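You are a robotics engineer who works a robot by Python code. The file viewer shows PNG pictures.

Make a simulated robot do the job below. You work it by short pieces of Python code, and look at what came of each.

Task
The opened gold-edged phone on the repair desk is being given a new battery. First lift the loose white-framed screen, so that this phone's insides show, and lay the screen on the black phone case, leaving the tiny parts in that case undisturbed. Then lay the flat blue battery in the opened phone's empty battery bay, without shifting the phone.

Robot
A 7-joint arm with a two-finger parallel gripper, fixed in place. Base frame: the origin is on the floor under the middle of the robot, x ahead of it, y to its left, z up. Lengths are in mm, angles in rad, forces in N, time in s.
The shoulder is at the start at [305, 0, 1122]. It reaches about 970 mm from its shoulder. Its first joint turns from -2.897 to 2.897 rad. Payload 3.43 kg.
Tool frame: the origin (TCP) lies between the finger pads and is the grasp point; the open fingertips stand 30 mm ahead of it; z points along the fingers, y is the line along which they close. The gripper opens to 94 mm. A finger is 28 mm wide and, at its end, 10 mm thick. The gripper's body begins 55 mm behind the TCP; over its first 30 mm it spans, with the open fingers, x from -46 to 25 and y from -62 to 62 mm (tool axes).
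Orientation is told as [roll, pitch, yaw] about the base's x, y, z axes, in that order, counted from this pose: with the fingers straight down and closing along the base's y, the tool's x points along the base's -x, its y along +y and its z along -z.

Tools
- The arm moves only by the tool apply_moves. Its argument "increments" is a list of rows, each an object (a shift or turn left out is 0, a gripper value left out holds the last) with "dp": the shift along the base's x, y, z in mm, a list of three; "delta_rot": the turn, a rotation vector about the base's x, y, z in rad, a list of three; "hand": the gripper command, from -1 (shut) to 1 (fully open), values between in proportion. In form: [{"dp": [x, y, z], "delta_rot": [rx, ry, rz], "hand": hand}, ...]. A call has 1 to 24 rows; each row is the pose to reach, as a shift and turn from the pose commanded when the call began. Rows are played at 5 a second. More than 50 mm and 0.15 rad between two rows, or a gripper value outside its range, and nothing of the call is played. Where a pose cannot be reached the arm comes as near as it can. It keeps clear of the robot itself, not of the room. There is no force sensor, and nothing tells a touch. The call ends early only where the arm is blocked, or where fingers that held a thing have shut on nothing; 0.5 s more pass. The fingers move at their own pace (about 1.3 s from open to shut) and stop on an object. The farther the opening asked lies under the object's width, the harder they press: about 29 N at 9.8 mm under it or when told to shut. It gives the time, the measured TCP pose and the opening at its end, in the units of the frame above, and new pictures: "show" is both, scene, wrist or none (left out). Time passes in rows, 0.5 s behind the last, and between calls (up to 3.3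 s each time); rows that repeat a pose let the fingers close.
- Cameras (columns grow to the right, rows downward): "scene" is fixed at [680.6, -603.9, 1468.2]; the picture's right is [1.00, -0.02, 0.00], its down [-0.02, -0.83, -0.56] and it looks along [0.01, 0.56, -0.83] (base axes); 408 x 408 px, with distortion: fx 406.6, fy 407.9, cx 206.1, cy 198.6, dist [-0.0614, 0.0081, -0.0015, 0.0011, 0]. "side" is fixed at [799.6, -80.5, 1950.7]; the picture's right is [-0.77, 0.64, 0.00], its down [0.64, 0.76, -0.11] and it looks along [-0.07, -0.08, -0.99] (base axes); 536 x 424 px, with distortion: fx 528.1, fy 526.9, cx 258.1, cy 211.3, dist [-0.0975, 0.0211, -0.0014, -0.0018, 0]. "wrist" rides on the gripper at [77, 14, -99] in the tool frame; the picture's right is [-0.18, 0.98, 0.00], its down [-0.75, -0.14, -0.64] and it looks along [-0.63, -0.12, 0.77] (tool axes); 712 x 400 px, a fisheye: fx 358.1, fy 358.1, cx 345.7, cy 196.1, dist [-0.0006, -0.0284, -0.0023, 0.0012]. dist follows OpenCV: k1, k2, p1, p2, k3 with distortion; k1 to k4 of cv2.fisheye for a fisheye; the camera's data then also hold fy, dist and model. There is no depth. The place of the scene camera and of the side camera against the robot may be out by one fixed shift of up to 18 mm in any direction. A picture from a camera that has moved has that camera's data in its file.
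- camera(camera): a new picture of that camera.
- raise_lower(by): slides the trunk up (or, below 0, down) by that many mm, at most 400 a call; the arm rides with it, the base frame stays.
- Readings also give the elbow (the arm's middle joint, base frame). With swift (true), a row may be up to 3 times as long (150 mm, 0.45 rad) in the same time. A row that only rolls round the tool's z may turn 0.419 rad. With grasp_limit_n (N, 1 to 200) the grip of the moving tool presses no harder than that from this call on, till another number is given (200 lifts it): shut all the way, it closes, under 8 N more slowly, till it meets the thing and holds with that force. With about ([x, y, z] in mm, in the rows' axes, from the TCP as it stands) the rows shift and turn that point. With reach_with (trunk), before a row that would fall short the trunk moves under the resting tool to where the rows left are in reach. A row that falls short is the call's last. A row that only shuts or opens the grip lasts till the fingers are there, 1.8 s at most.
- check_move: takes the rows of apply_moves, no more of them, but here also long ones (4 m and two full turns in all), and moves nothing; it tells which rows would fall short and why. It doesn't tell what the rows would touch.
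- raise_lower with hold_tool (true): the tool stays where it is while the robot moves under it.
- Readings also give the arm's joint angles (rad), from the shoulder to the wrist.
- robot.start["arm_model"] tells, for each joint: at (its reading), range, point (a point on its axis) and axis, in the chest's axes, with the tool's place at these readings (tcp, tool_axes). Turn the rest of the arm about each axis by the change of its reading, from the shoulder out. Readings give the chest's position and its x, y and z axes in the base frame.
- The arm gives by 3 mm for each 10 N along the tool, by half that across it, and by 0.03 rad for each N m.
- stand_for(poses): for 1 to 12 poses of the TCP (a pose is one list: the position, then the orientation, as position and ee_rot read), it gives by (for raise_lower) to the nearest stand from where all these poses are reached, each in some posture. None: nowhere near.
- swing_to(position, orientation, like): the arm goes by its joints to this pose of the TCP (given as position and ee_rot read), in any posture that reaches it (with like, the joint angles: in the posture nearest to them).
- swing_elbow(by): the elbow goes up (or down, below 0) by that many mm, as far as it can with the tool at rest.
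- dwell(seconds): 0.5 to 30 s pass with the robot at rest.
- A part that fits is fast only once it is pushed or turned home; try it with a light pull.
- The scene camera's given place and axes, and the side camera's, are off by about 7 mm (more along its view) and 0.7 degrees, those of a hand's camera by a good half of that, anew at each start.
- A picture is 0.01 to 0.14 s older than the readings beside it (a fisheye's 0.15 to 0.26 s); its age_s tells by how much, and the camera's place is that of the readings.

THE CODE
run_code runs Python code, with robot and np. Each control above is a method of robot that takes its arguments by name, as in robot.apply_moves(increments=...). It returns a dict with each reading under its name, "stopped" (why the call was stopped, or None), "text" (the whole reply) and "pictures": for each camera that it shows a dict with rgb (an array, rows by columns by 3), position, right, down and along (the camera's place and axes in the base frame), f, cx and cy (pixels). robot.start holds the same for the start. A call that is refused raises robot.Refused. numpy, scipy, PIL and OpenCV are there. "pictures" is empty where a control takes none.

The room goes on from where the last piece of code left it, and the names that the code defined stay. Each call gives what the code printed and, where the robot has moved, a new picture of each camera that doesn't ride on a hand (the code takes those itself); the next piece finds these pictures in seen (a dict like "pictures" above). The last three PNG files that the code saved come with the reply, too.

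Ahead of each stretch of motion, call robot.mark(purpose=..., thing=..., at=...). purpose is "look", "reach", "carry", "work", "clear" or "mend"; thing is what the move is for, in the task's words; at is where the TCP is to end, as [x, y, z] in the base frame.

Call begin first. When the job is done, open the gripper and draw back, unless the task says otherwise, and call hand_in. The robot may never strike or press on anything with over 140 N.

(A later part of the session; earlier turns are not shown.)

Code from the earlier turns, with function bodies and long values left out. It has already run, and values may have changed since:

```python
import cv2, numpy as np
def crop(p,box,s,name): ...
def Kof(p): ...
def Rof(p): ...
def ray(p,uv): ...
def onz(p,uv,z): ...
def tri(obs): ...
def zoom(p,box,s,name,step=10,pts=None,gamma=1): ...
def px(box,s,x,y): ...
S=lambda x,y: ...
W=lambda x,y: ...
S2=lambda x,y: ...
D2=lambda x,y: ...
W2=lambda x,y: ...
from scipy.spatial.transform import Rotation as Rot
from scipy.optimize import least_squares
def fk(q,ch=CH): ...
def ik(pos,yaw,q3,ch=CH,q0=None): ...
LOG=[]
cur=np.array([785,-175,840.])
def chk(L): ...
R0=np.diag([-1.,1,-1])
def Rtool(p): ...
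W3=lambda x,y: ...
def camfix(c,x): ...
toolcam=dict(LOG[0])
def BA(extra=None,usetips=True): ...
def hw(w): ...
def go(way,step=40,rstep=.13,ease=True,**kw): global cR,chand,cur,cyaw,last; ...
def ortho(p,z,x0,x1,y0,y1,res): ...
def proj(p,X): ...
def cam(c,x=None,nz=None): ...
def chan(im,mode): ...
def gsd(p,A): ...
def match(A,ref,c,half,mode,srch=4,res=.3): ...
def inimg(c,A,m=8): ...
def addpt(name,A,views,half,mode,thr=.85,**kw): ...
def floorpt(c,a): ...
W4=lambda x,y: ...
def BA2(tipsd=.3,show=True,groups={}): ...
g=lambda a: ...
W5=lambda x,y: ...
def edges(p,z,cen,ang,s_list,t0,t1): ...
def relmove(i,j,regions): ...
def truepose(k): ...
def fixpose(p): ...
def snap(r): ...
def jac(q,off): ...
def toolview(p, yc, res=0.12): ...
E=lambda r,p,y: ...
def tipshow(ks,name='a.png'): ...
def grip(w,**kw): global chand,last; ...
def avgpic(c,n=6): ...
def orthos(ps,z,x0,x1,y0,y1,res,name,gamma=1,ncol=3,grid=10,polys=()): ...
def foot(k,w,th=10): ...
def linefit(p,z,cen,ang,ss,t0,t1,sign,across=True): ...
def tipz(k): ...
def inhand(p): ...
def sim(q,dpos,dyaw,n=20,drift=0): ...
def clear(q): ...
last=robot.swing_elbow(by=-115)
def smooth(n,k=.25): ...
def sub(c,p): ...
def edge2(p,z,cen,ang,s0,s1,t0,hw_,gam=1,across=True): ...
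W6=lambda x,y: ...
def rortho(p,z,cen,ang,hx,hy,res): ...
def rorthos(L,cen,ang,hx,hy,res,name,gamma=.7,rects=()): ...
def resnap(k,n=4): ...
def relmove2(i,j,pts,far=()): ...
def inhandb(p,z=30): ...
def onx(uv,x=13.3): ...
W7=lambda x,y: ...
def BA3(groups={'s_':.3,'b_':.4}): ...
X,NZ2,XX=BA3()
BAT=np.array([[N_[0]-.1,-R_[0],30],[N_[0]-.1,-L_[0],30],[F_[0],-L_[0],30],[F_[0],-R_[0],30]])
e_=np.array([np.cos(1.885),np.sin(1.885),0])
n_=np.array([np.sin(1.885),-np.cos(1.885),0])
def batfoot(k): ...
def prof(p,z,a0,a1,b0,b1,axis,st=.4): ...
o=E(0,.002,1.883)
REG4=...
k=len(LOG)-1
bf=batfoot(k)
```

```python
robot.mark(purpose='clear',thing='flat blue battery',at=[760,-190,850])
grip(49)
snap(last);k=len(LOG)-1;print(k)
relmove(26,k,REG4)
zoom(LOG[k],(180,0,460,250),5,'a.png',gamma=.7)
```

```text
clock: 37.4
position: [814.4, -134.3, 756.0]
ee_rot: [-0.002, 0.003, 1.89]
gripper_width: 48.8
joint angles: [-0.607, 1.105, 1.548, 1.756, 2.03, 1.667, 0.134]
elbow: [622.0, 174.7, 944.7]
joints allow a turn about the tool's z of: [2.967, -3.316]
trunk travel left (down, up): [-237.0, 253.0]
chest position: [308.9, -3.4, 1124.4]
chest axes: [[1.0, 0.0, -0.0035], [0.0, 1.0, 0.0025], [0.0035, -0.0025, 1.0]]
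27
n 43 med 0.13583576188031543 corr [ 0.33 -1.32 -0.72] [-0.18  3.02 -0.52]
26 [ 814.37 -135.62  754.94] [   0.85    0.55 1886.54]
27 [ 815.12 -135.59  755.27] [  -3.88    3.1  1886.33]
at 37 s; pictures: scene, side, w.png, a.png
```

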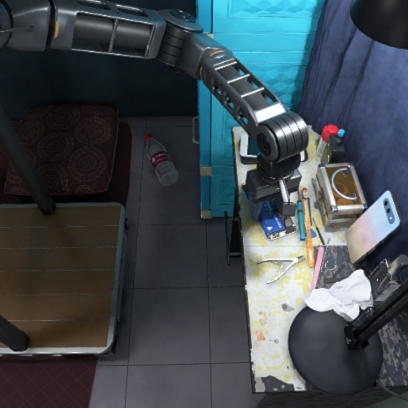

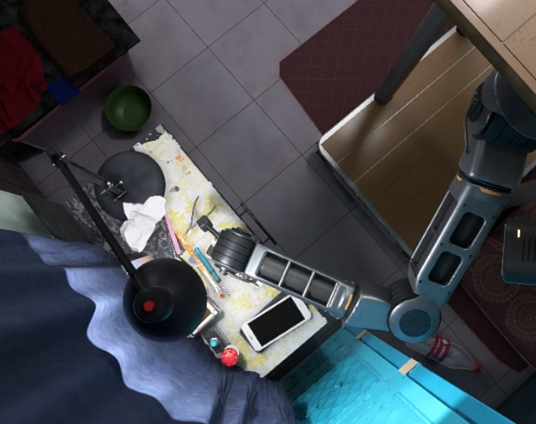

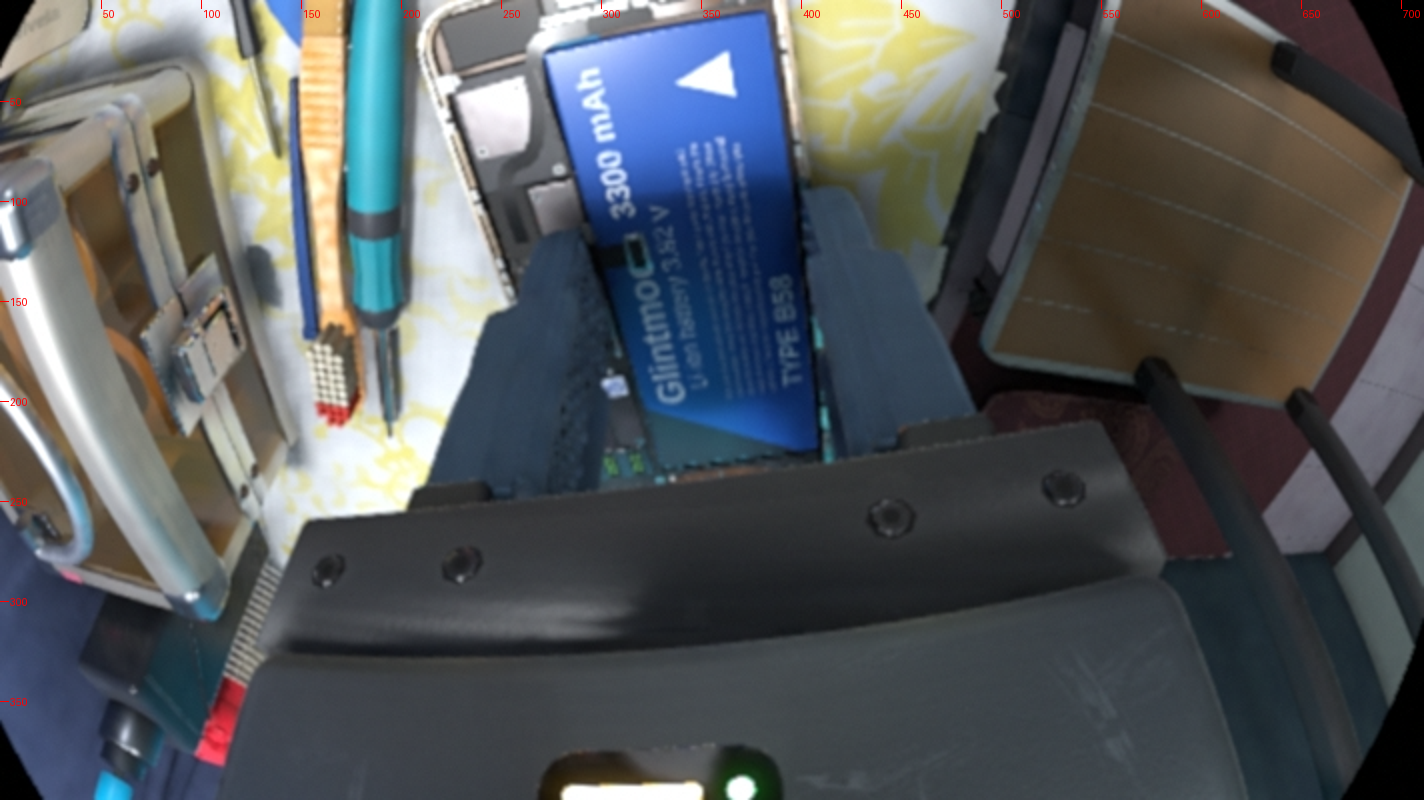

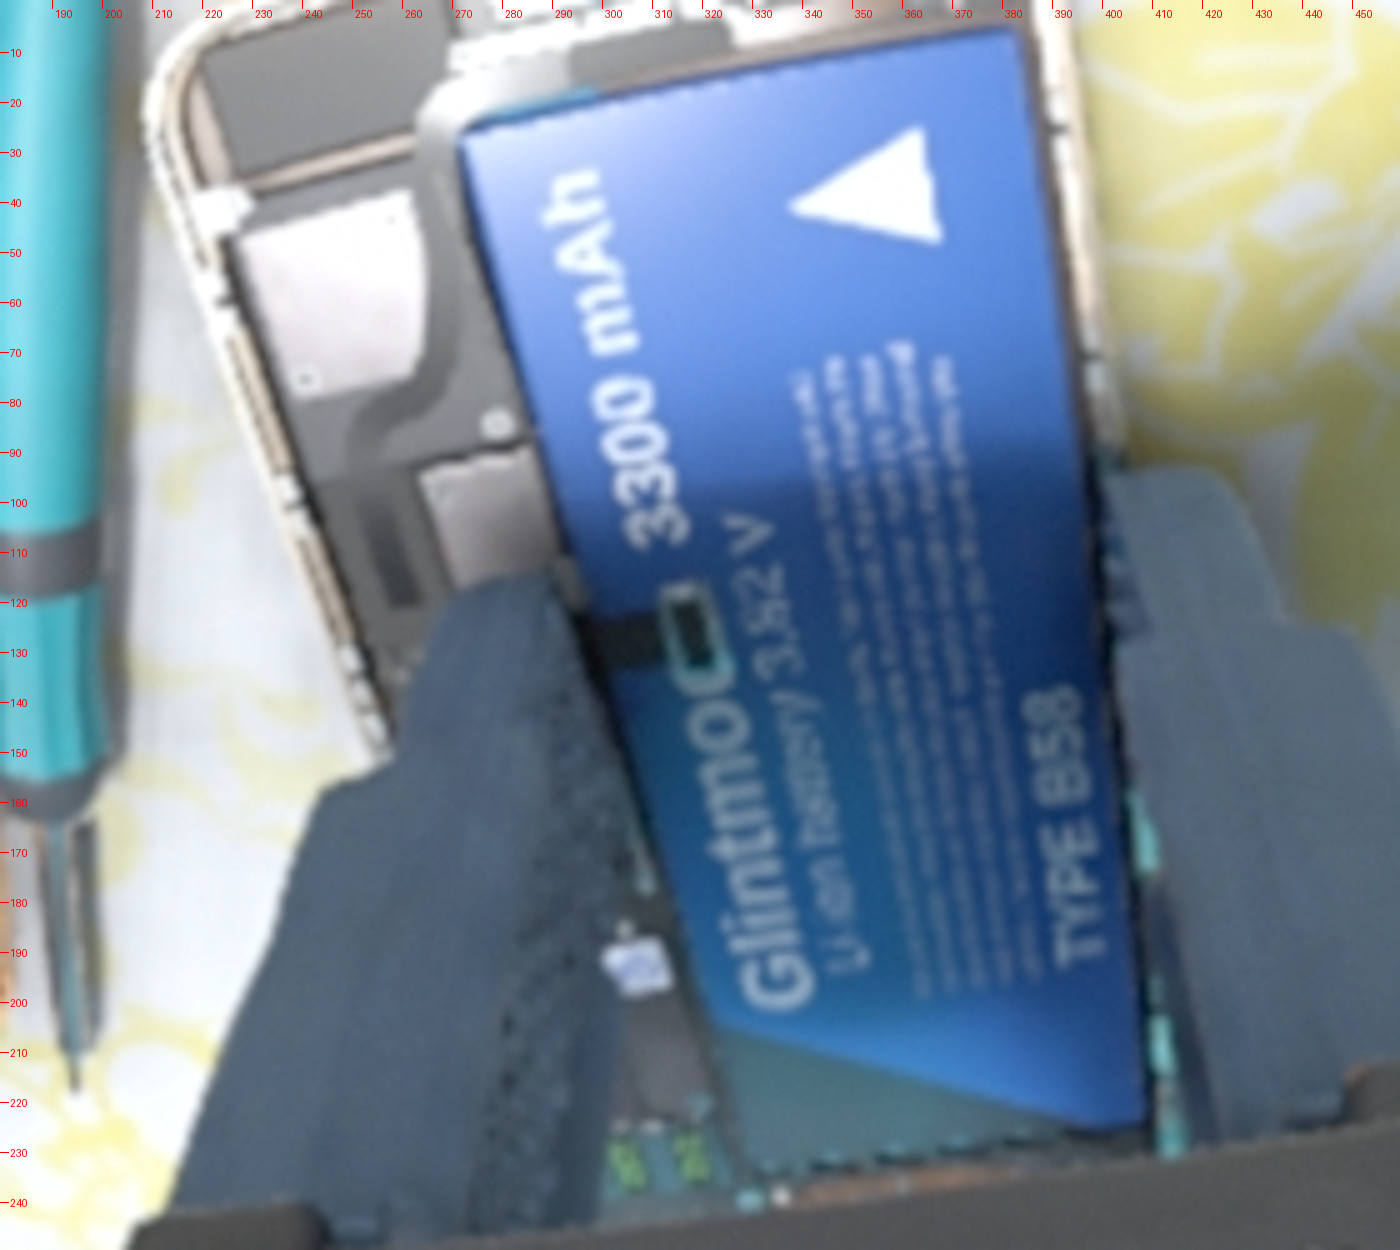

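```python
def batpose(i,j):
    tc=camfix(toolcam,X)
    def nrm(k):
        a=np.log(LOG[k]['rgb'][...,1].astype(np.float32)+10);return np.clip(128+150*(a-cv2.GaussianBlur(a,(0,0),4)),0,255).astype(np.uint8)
    a,b=nrm(i),nrm(j);m=np.zeros_like(a);cv2.fillPoly(m,[np.array([(282,35),(375,17),(397,205),(328,212)],np.int32)],255)
    U=cv2.goodFeaturesToTrack(a,80,.03,6,mask=m,blockSize=5).reshape(-1,2);Y=onz(tc,U,30)
    V,st,_=cv2.calcOpticalFlowPyrLK(a,b,U,proj(tc,Y+[0,0,3.5]).astype(np.float32),winSize=(11,11),maxLevel=1,flags=cv2.OPTFLOW_USE_INITIAL_FLOW);ok=st.ravel()>0
    c0=BAT.mean(0);T=lambda d,Y:(Y-c0)@Rot.from_rotvec(d[3:]).as_matrix().T+c0+d[:3]
    s=least_squares(lambda d:(proj(tc,T(d,Y[ok]))-V[ok]).ravel(),[0,0,3.5,0,0,0],x_scale=[1,1,1,.01,.01,.01],loss='cauchy',f_scale=.2)
    print(ok.sum(),np.median(abs(s.fun)),s.x[:3],s.x[3:]*1000)
    t,e=truepose(j);Rt=Rot.from_euler('xyz',e/1000).as_matrix()@R0;c=t+T(s.x,BAT)@Rt.T-[818,-127,0];print(np.c_[c@n_,c@e_,c[:,2]])
batpose(26,27)
```

```text
80 0.07267531695288199 [-0.01  0.01  3.95] [0.73 6.84 6.84]
[[ 16.04 -58.27 721.96]
 [-27.02 -58.03 721.76]
 [-26.39  57.17 720.62]
 [ 16.67  56.93 720.82]]
at 37 s; pictures: none, as the robot has not moved
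```

```python
go([([814.05,-135,760],o,None),([814.05,-135,765],o,None),([814.05,-135,767],o,70)])
snap(last);k=len(LOG)-1;print(k)
REG5=[((218,5,268,112),721.3),((410,5,490,85),716.8),((110,20,150,75),717.5),((160,205,212,235),716.8),((500,10,700,150),150),((300,185,315,237),721)]
relmove(27,k,REG5)
def batpose(i,j,dz):
    tc=camfix(toolcam,X);t,e=truepose(j);Rt=Rot.from_euler('xyz',e/1000).as_matrix()@R0
    # rectified patches: battery frame from view i, world plane from view j
    ti=dict(tc);ti['rgb']=LOG[i]['rgb'];res=.3
    A=np.arange(-21,21,res);B=np.arange(57,-57,-res);c0=BAT.mean(0)
    def samp(p,Pw):
        uv=proj(p,Pw).astype(np.float32).reshape(len(B),len(A),2);a=np.log(cv2.remap(p['rgb'],uv[...,0],uv[...,1],cv2.INTER_CUBIC)[...,1].astype(np.float32)+10)
        return np.clip(128+200*(cv2.GaussianBlur(a,(0,0),1)-cv2.GaussianBlur(a,(0,0),6)),0,255).astype(np.uint8)
    a=samp(ti,c0+A[None,:,None]*np.array([0,-1,0])+B[:,None,None]*np.array([-1,0,0]))
    w0=np.array([818,-127,721.2])-5.2*n_-.5*e_;b=samp(cam(j),w0+A[None,:,None]*n_+B[:,None,None]*e_)
    m=np.zeros_like(a);m[10:-10,8:-8]=255;m[200:250,100:]=0
    U=cv2.goodFeaturesToTrack(a,80,.06,7,mask=m,blockSize=7).reshape(-1,2);V,st,_=cv2.calcOpticalFlowPyrLK(a,b,U,None,winSize=(15,15),maxLevel=1)
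    loc=lambda U:(-21+U[:,:1]*res)*n_+(57-U[:,1:]*res)*e_
    uv=proj(cam(j),w0+loc(V));T=lambda d,Y:Y@Rot.from_rotvec(d[3:]).as_matrix().T+w0+d[:3]
    s=least_squares(lambda d:(proj(cam(j),T(d,loc(U)))-uv).ravel(),np.zeros(6),x_scale=[1,1,1,.01,.01,.01],loss='cauchy',f_scale=.2)
    c=T(s.x,np.array([a_*n_+b_*e_ for a_,b_ in((21.5,-57.7),(-21.5,-57.7),(-21.5,57.7),(21.5,57.7))]))-[818,-127,0];print(len(U),np.median(abs(s.fun)));print(np.c_[c@n_,c@e_,c[:,2]])
batpose(26,27,0);batpose(26,k,0);batpose(23,k,0)
zoom(LOG[k],(180,0,460,250),5,'a.png',gamma=.7)
```

```text
clock: 38.6
position: [813.3, -135.2, 766.2]
ee_rot: [-0.002, 0.001, 1.888]
gripper_width: 69.9
joint angles: [-0.606, 1.108, 1.529, 1.77, 2.023, 1.693, 0.129]
elbow: [624.8, 172.1, 944.3]
joints allow a turn about the tool's z of: [2.967, -3.316]
trunk travel left (down, up): [-237.0, 253.0]
chest position: [308.9, -3.4, 1124.5]
chest axes: [[1.0, 0.0, -0.0035], [0.0, 1.0, 0.0025], [0.0035, -0.0025, 1.0]]
28
Traceback (most recent call last):
  File "code71", line 5, in <module>
    relmove(27,k,REG5)
    ~~~~~~~^^^^^^^^^^^
  File "code19", line 11, in relmove
    m=np.zeros_like(a);m[y0:y1,x0:x1]=255;u=cv2.goodFeaturesToTrack(a,25,.05,6,mask=m,blockSize=7).reshape(-1,2);U.append(u);Y.append(onz(pa,u,z))
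                                            ^^^^^^^^^^^^^^^^^^^^^^^^^^^^^^^^^^^^^^^^^^^^^^^^^^^^^^^^^^^^^^
AttributeError: 'NoneType' object has no attribute 'reshape'
at 39 s; pictures: scene, side, w.png
```

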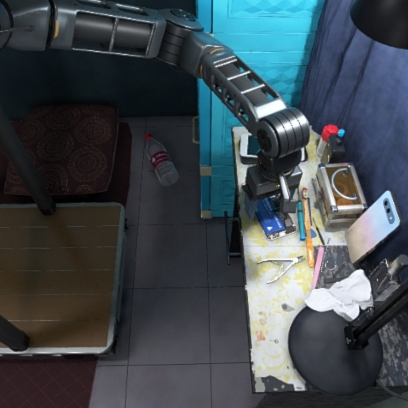

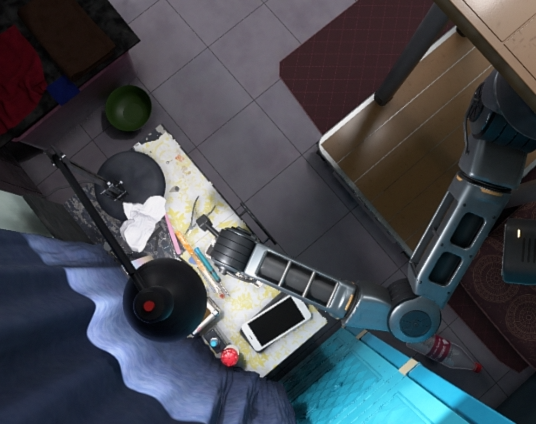

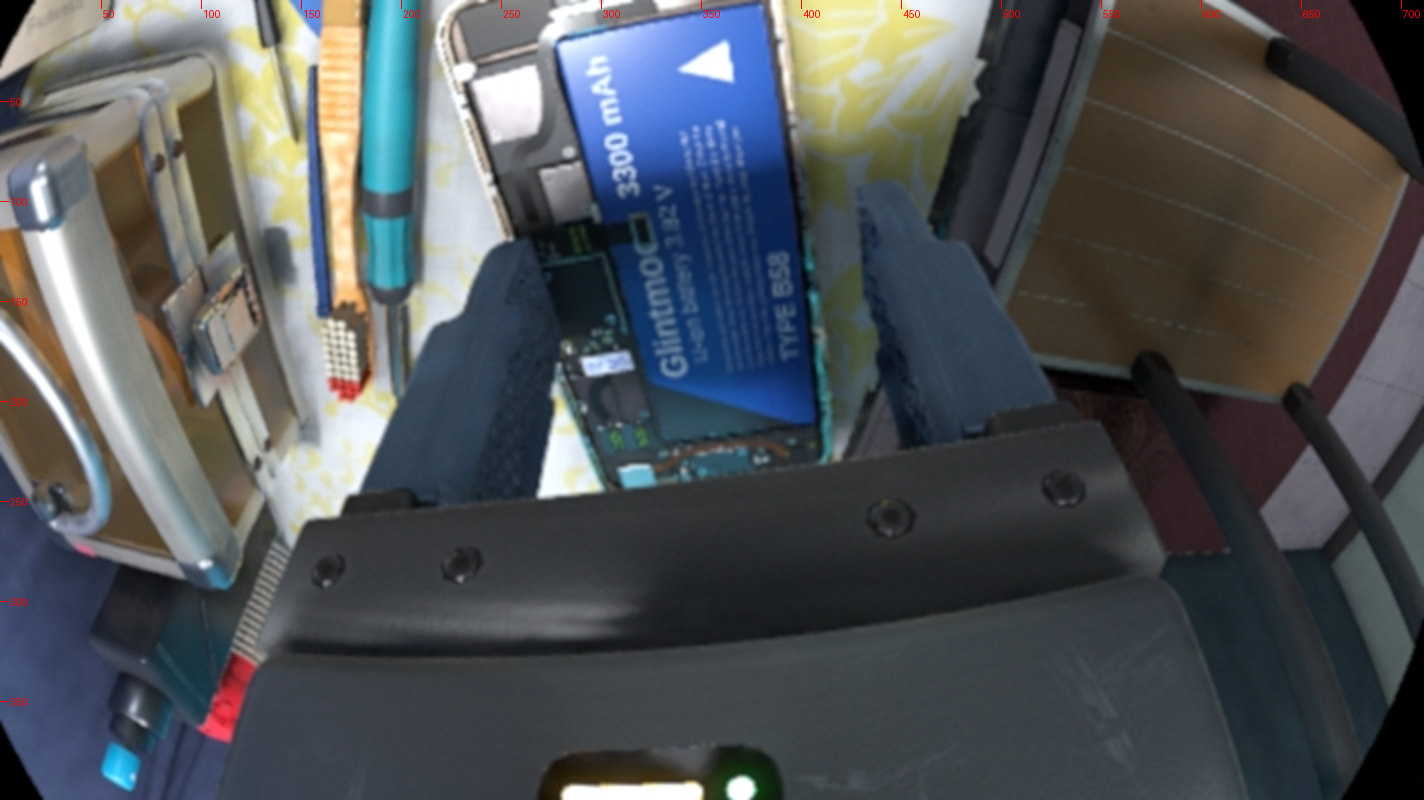

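```python
LOG[28]['rgb']=avgpic('wrist',5)
relmove(23,28,REG4[:3]+[((160,205,190,235),716.8),((540,10,700,195),150)])
def batpose(i,j):
    t0,e0=truepose(i);R0_=Rot.from_euler('xyz',e0/1000).as_matrix()@R0
    tc=camfix(toolcam,X);ti=dict(tc);ti['rgb']=LOG[i]['rgb'];res=.3
    A=np.arange(-21,21,res);B=np.arange(57,-57,-res);c0=BAT.mean(0)
    def samp(p,Pw):
        uv=proj(p,Pw).astype(np.float32).reshape(len(B),len(A),2);a=np.log(cv2.remap(p['rgb'],uv[...,0],uv[...,1],cv2.INTER_CUBIC)[...,1].astype(np.float32)+10)
        return np.clip(128+200*(cv2.GaussianBlur(a,(0,0),1)-cv2.GaussianBlur(a,(0,0),6)),0,255).astype(np.uint8)
    a=samp(ti,c0+A[None,:,None]*np.array([0,-1,0])+B[:,None,None]*np.array([-1,0,0]))
    w0=np.array([818,-127,721.2])-5.2*n_-.5*e_;b=samp(cam(j),w0+A[None,:,None]*n_+B[:,None,None]*e_)
    m=np.zeros_like(a);m[10:-10,8:-8]=255;m[200:250,100:]=0
    U=cv2.goodFeaturesToTrack(a,80,.06,7,mask=m,blockSize=7).reshape(-1,2);V,st,_=cv2.calcOpticalFlowPyrLK(a,b,U,None,winSize=(15,15),maxLevel=1)
    loc=lambda U:(-21+U[:,:1]*res)*n_+(57-U[:,1:]*res)*e_
    uv=proj(cam(j),w0+loc(V));T=lambda d,Y:Y@Rot.from_rotvec(d[3:]).as_matrix().T+w0+d[:3]
    s=least_squares(lambda d:(proj(cam(j),T(d,loc(U)))-uv).ravel(),np.zeros(6),x_scale=[1,1,1,.01,.01,.01],loss='cauchy',f_scale=.2)
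    c=T(s.x,np.array([a_*n_+b_*e_ for a_,b_ in((21.5,-57.7),(-21.5,-57.7),(-21.5,57.7),(21.5,57.7))]))-[818,-127,0];print(len(U),np.median(abs(s.fun)));print(np.c_[c@n_,c@e_,c[:,2]])
batpose(26,28);batpose(21,28)
rorthos([(cam(28),721.2),(cam(18),721.2)],(818,-127),1.885,42,82,.14,'a.png',gamma=.6)
```

```text
Traceback (most recent call last):
  File "code72", line 3, in <module>
    relmove(23,28,REG4[:3]+[((160,205,190,235),716.8),((540,10,700,195),150)])
    ~~~~~~~^^^^^^^^^^^^^^^^^^^^^^^^^^^^^^^^^^^^^^^^^^^^^^^^^^^^^^^^^^^^^^^^^^^
  File "code19", line 11, in relmove
    m=np.zeros_like(a);m[y0:y1,x0:x1]=255;u=cv2.goodFeaturesToTrack(a,25,.05,6,mask=m,blockSize=7).reshape(-1,2);U.append(u);Y.append(onz(pa,u,z))
                                            ^^^^^^^^^^^^^^^^^^^^^^^^^^^^^^^^^^^^^^^^^^^^^^^^^^^^^^^^^^^^^^
AttributeError: 'NoneType' object has no attribute 'reshape'
at 39 s; pictures: none, as the robot has not moved
```

```python
relmove(23,28,REG4)
def batpose(i,j):
    tc=camfix(toolcam,X);ti=dict(tc);ti['rgb']=LOG[i]['rgb'];res=.3
    A=np.arange(-21,21,res);B=np.arange(57,-57,-res);c0=BAT.mean(0)
    def samp(p,Pw):
        uv=proj(p,Pw).astype(np.float32).reshape(len(B),len(A),2);a=np.log(cv2.remap(p['rgb'],uv[...,0],uv[...,1],cv2.INTER_CUBIC)[...,1].astype(np.float32)+10)
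        return np.clip(128+200*(cv2.GaussianBlur(a,(0,0),1)-cv2.GaussianBlur(a,(0,0),6)),0,255).astype(np.uint8)
    a=samp(ti,c0+A[None,:,None]*np.array([0,-1,0])+B[:,None,None]*np.array([-1,0,0]))
    w0=np.array([818,-127,721.2])-5.2*n_-.5*e_;b=samp(cam(j),w0+A[None,:,None]*n_+B[:,None,None]*e_)
    m=np.zeros_like(a);m[10:-10,8:-8]=255;m[200:250,100:]=0
    U=cv2.goodFeaturesToTrack(a,80,.06,7,mask=m,blockSize=7).reshape(-1,2);V,st,_=cv2.calcOpticalFlowPyrLK(a,b,U,None,winSize=(15,15),maxLevel=1)
    loc=lambda U:(-21+U[:,:1]*res)*n_+(57-U[:,1:]*res)*e_
    uv=proj(cam(j),w0+loc(V));T=lambda d,Y:Y@Rot.from_rotvec(d[3:]).as_matrix().T+w0+d[:3]
    s=least_squares(lambda d:(proj(cam(j),T(d,loc(U)))-uv).ravel(),np.zeros(6),x_scale=[1,1,1,.01,.01,.01],loss='cauchy',f_scale=.2)
    c=T(s.x,np.array([a_*n_+b_*e_ for a_,b_ in((21.5,-57.7),(-21.5,-57.7),(-21.5,57.7),(21.5,57.7))]))-[818,-127,0];print(len(U),np.median(abs(s.fun)));print(np.c_[c@n_,c@e_,c[:,2]])
batpose(26,28);batpose(21,28)
rorthos([(cam(28),721.2),(cam(18),721.2)],(818,-127),1.885,42,82,.14,'a.png',gamma=.6)
```

```text
n 43 med 0.20924728231378253 corr [ 2.16 -0.58 -0.6 ] [-0.49  1.74  0.26]
23 [ 815.98 -133.76  759.55] [   0.27    0.74 1887.21]
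28 [ 815.69 -135.8   765.56] [  -2.64    1.21 1886.24]
80 0.07929264449789741
[[ 16.22 -58.4  720.87]
 [-26.78 -58.3  720.88]
 [-26.53  57.1  720.45]
 [ 16.47  57.   720.44]]
68 0.11415094157760564
[[ 16.19 -58.37 720.75]
 [-26.81 -58.25 720.76]
 [-26.5   57.15 720.39]
 [ 16.5   57.03 720.38]]
at 39 s; pictures: a.png
```

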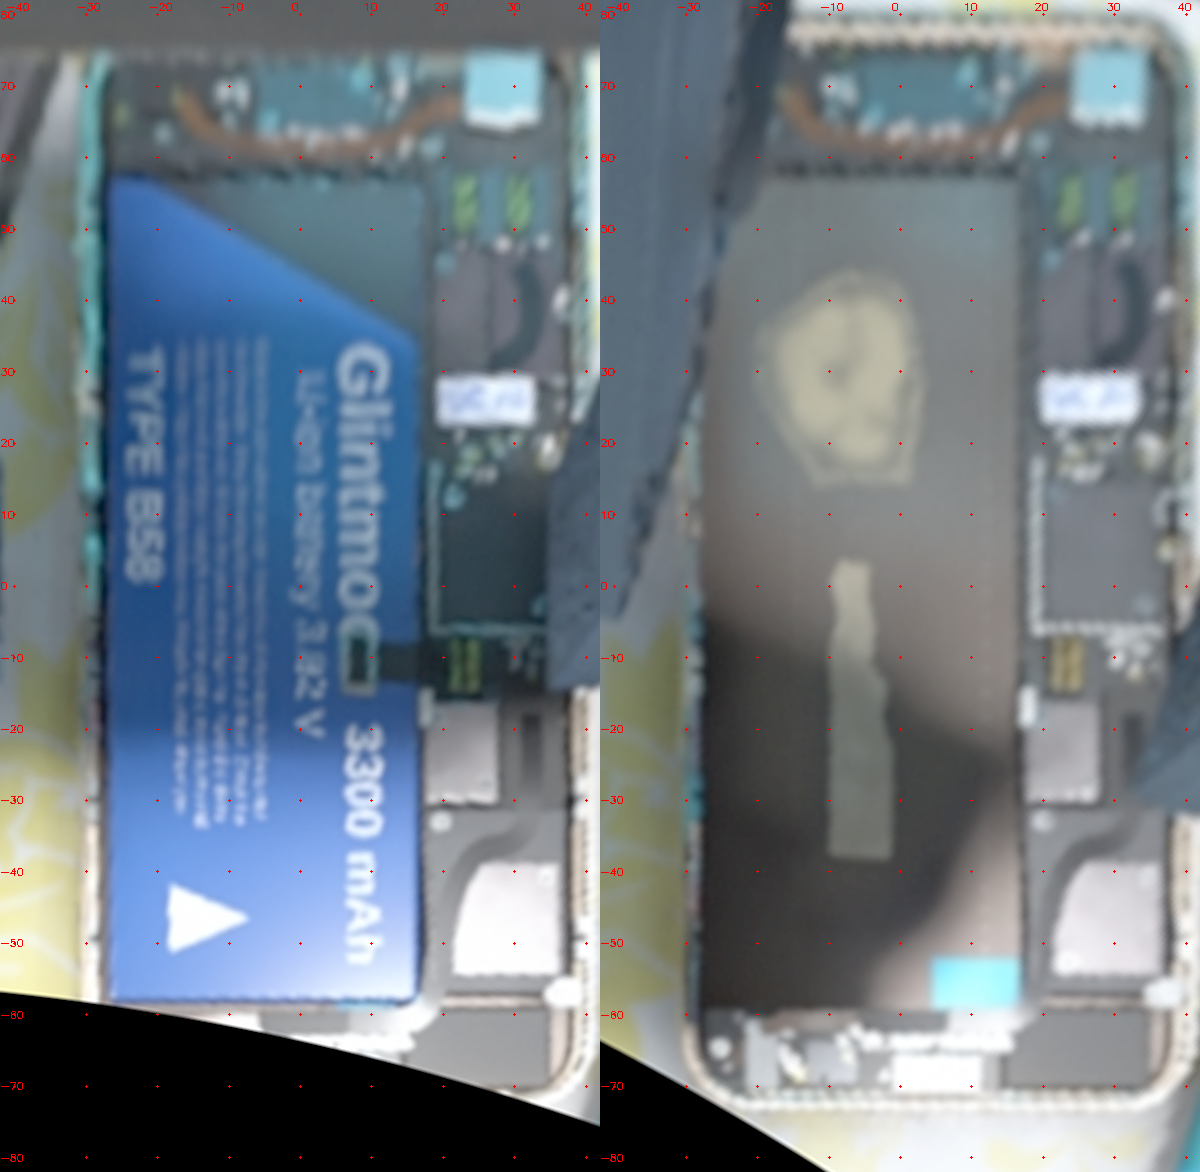

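```python
a=cur.copy();b=np.array([700,-240,880.]);robot.mark(purpose='clear',thing='flat blue battery',at=b.tolist())
way=[]
for s in smooth(7,.3):
    pos=a+(b-a)*s**1.3;pos[2]=a[2]+(b[2]-a[2])*s**.8;way.append((pos,o,94))
go(way,step=50)
FS={c:dict(rgb=avgpic(c,4)) for c in('scene','side')}
orthos([cam('side'),sub('side',FS['side']),cam('scene'),sub('scene',FS['scene'])],721,745,1000,-500,120,.65,'a.png',gamma=.9,ncol=4,grid=20)
```

```text
clock: 40.5
position: [700.3, -239.4, 880.1]
ee_rot: [-0.002, -0.001, 1.888]
gripper_width: 94.0
joint angles: [-0.401, 1.356, 1.511, 2.063, 1.738, 1.723, -0.387]
elbow: [683.9, 119.1, 1038.5]
joints allow a turn about the tool's z of: [3.316, -2.618]
trunk travel left (down, up): [-237.0, 253.0]
chest position: [308.8, -3.9, 1122.6]
chest axes: [[1.0, 0.0, -0.0035], [0.0, 1.0, 0.0026], [0.0035, -0.0026, 1.0]]
at 40 s; pictures: scene, side, a.png
```

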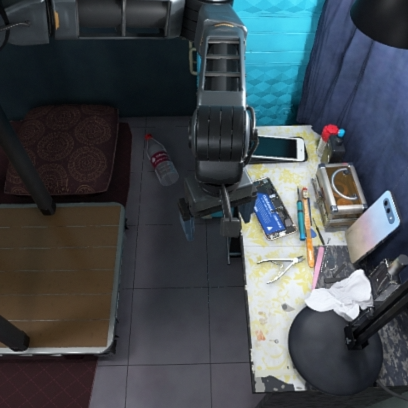

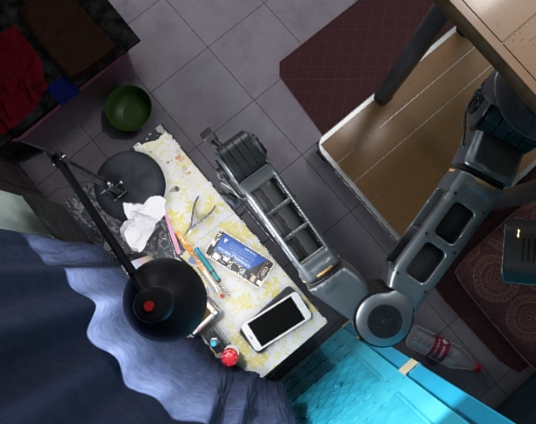

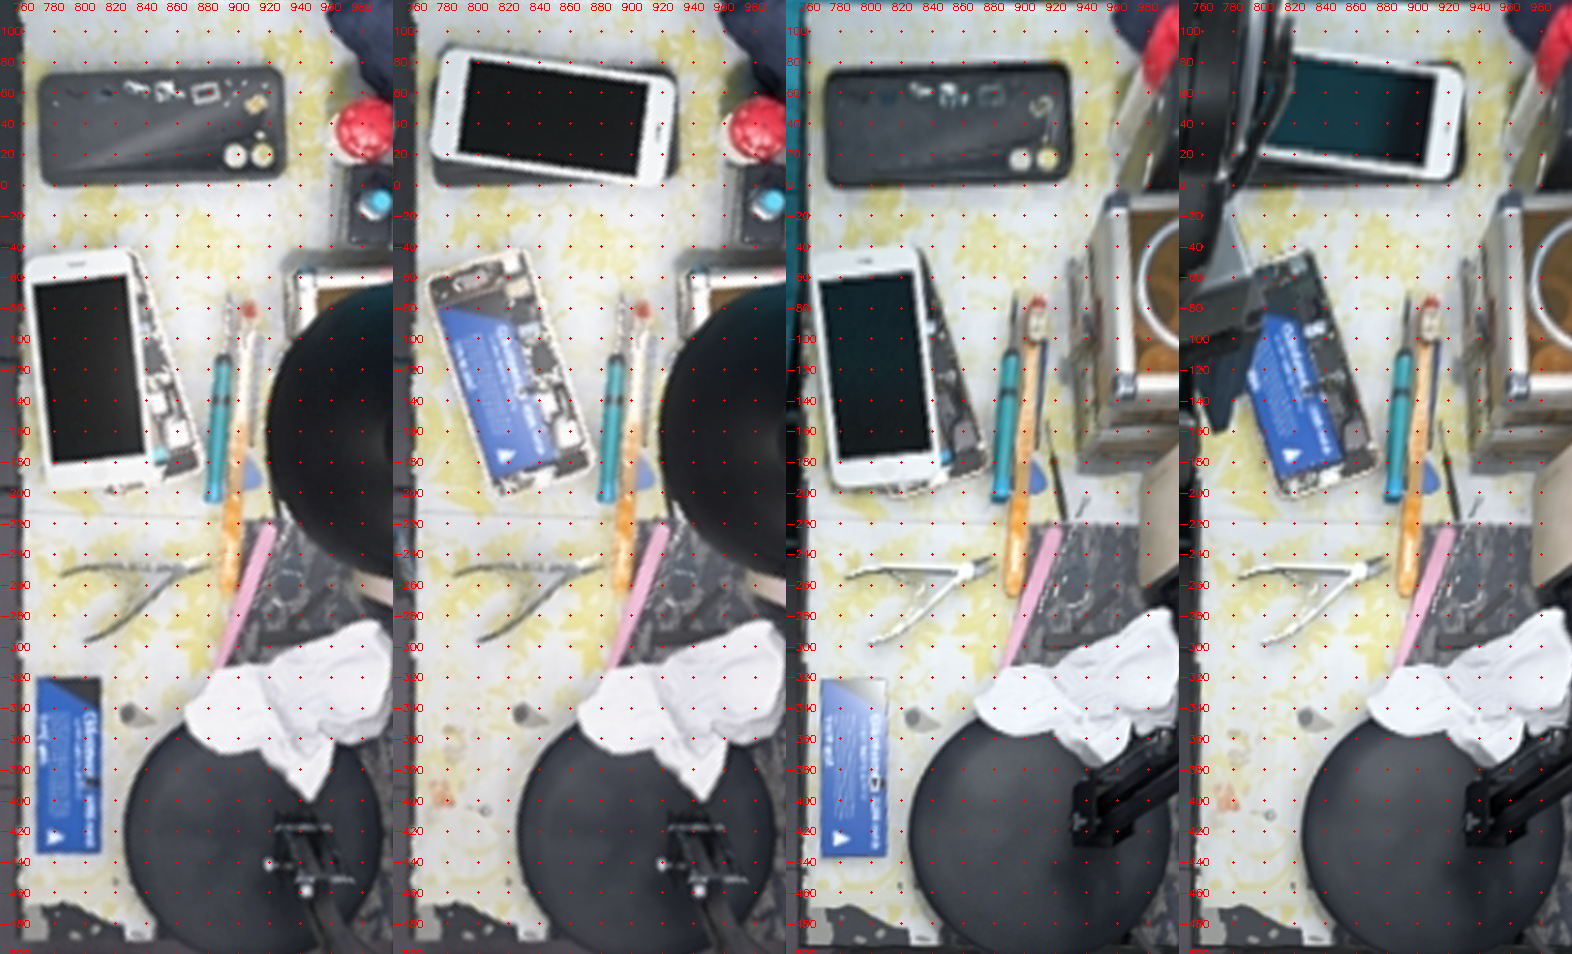

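Request:
hand_in()

```text
Handed in.
```

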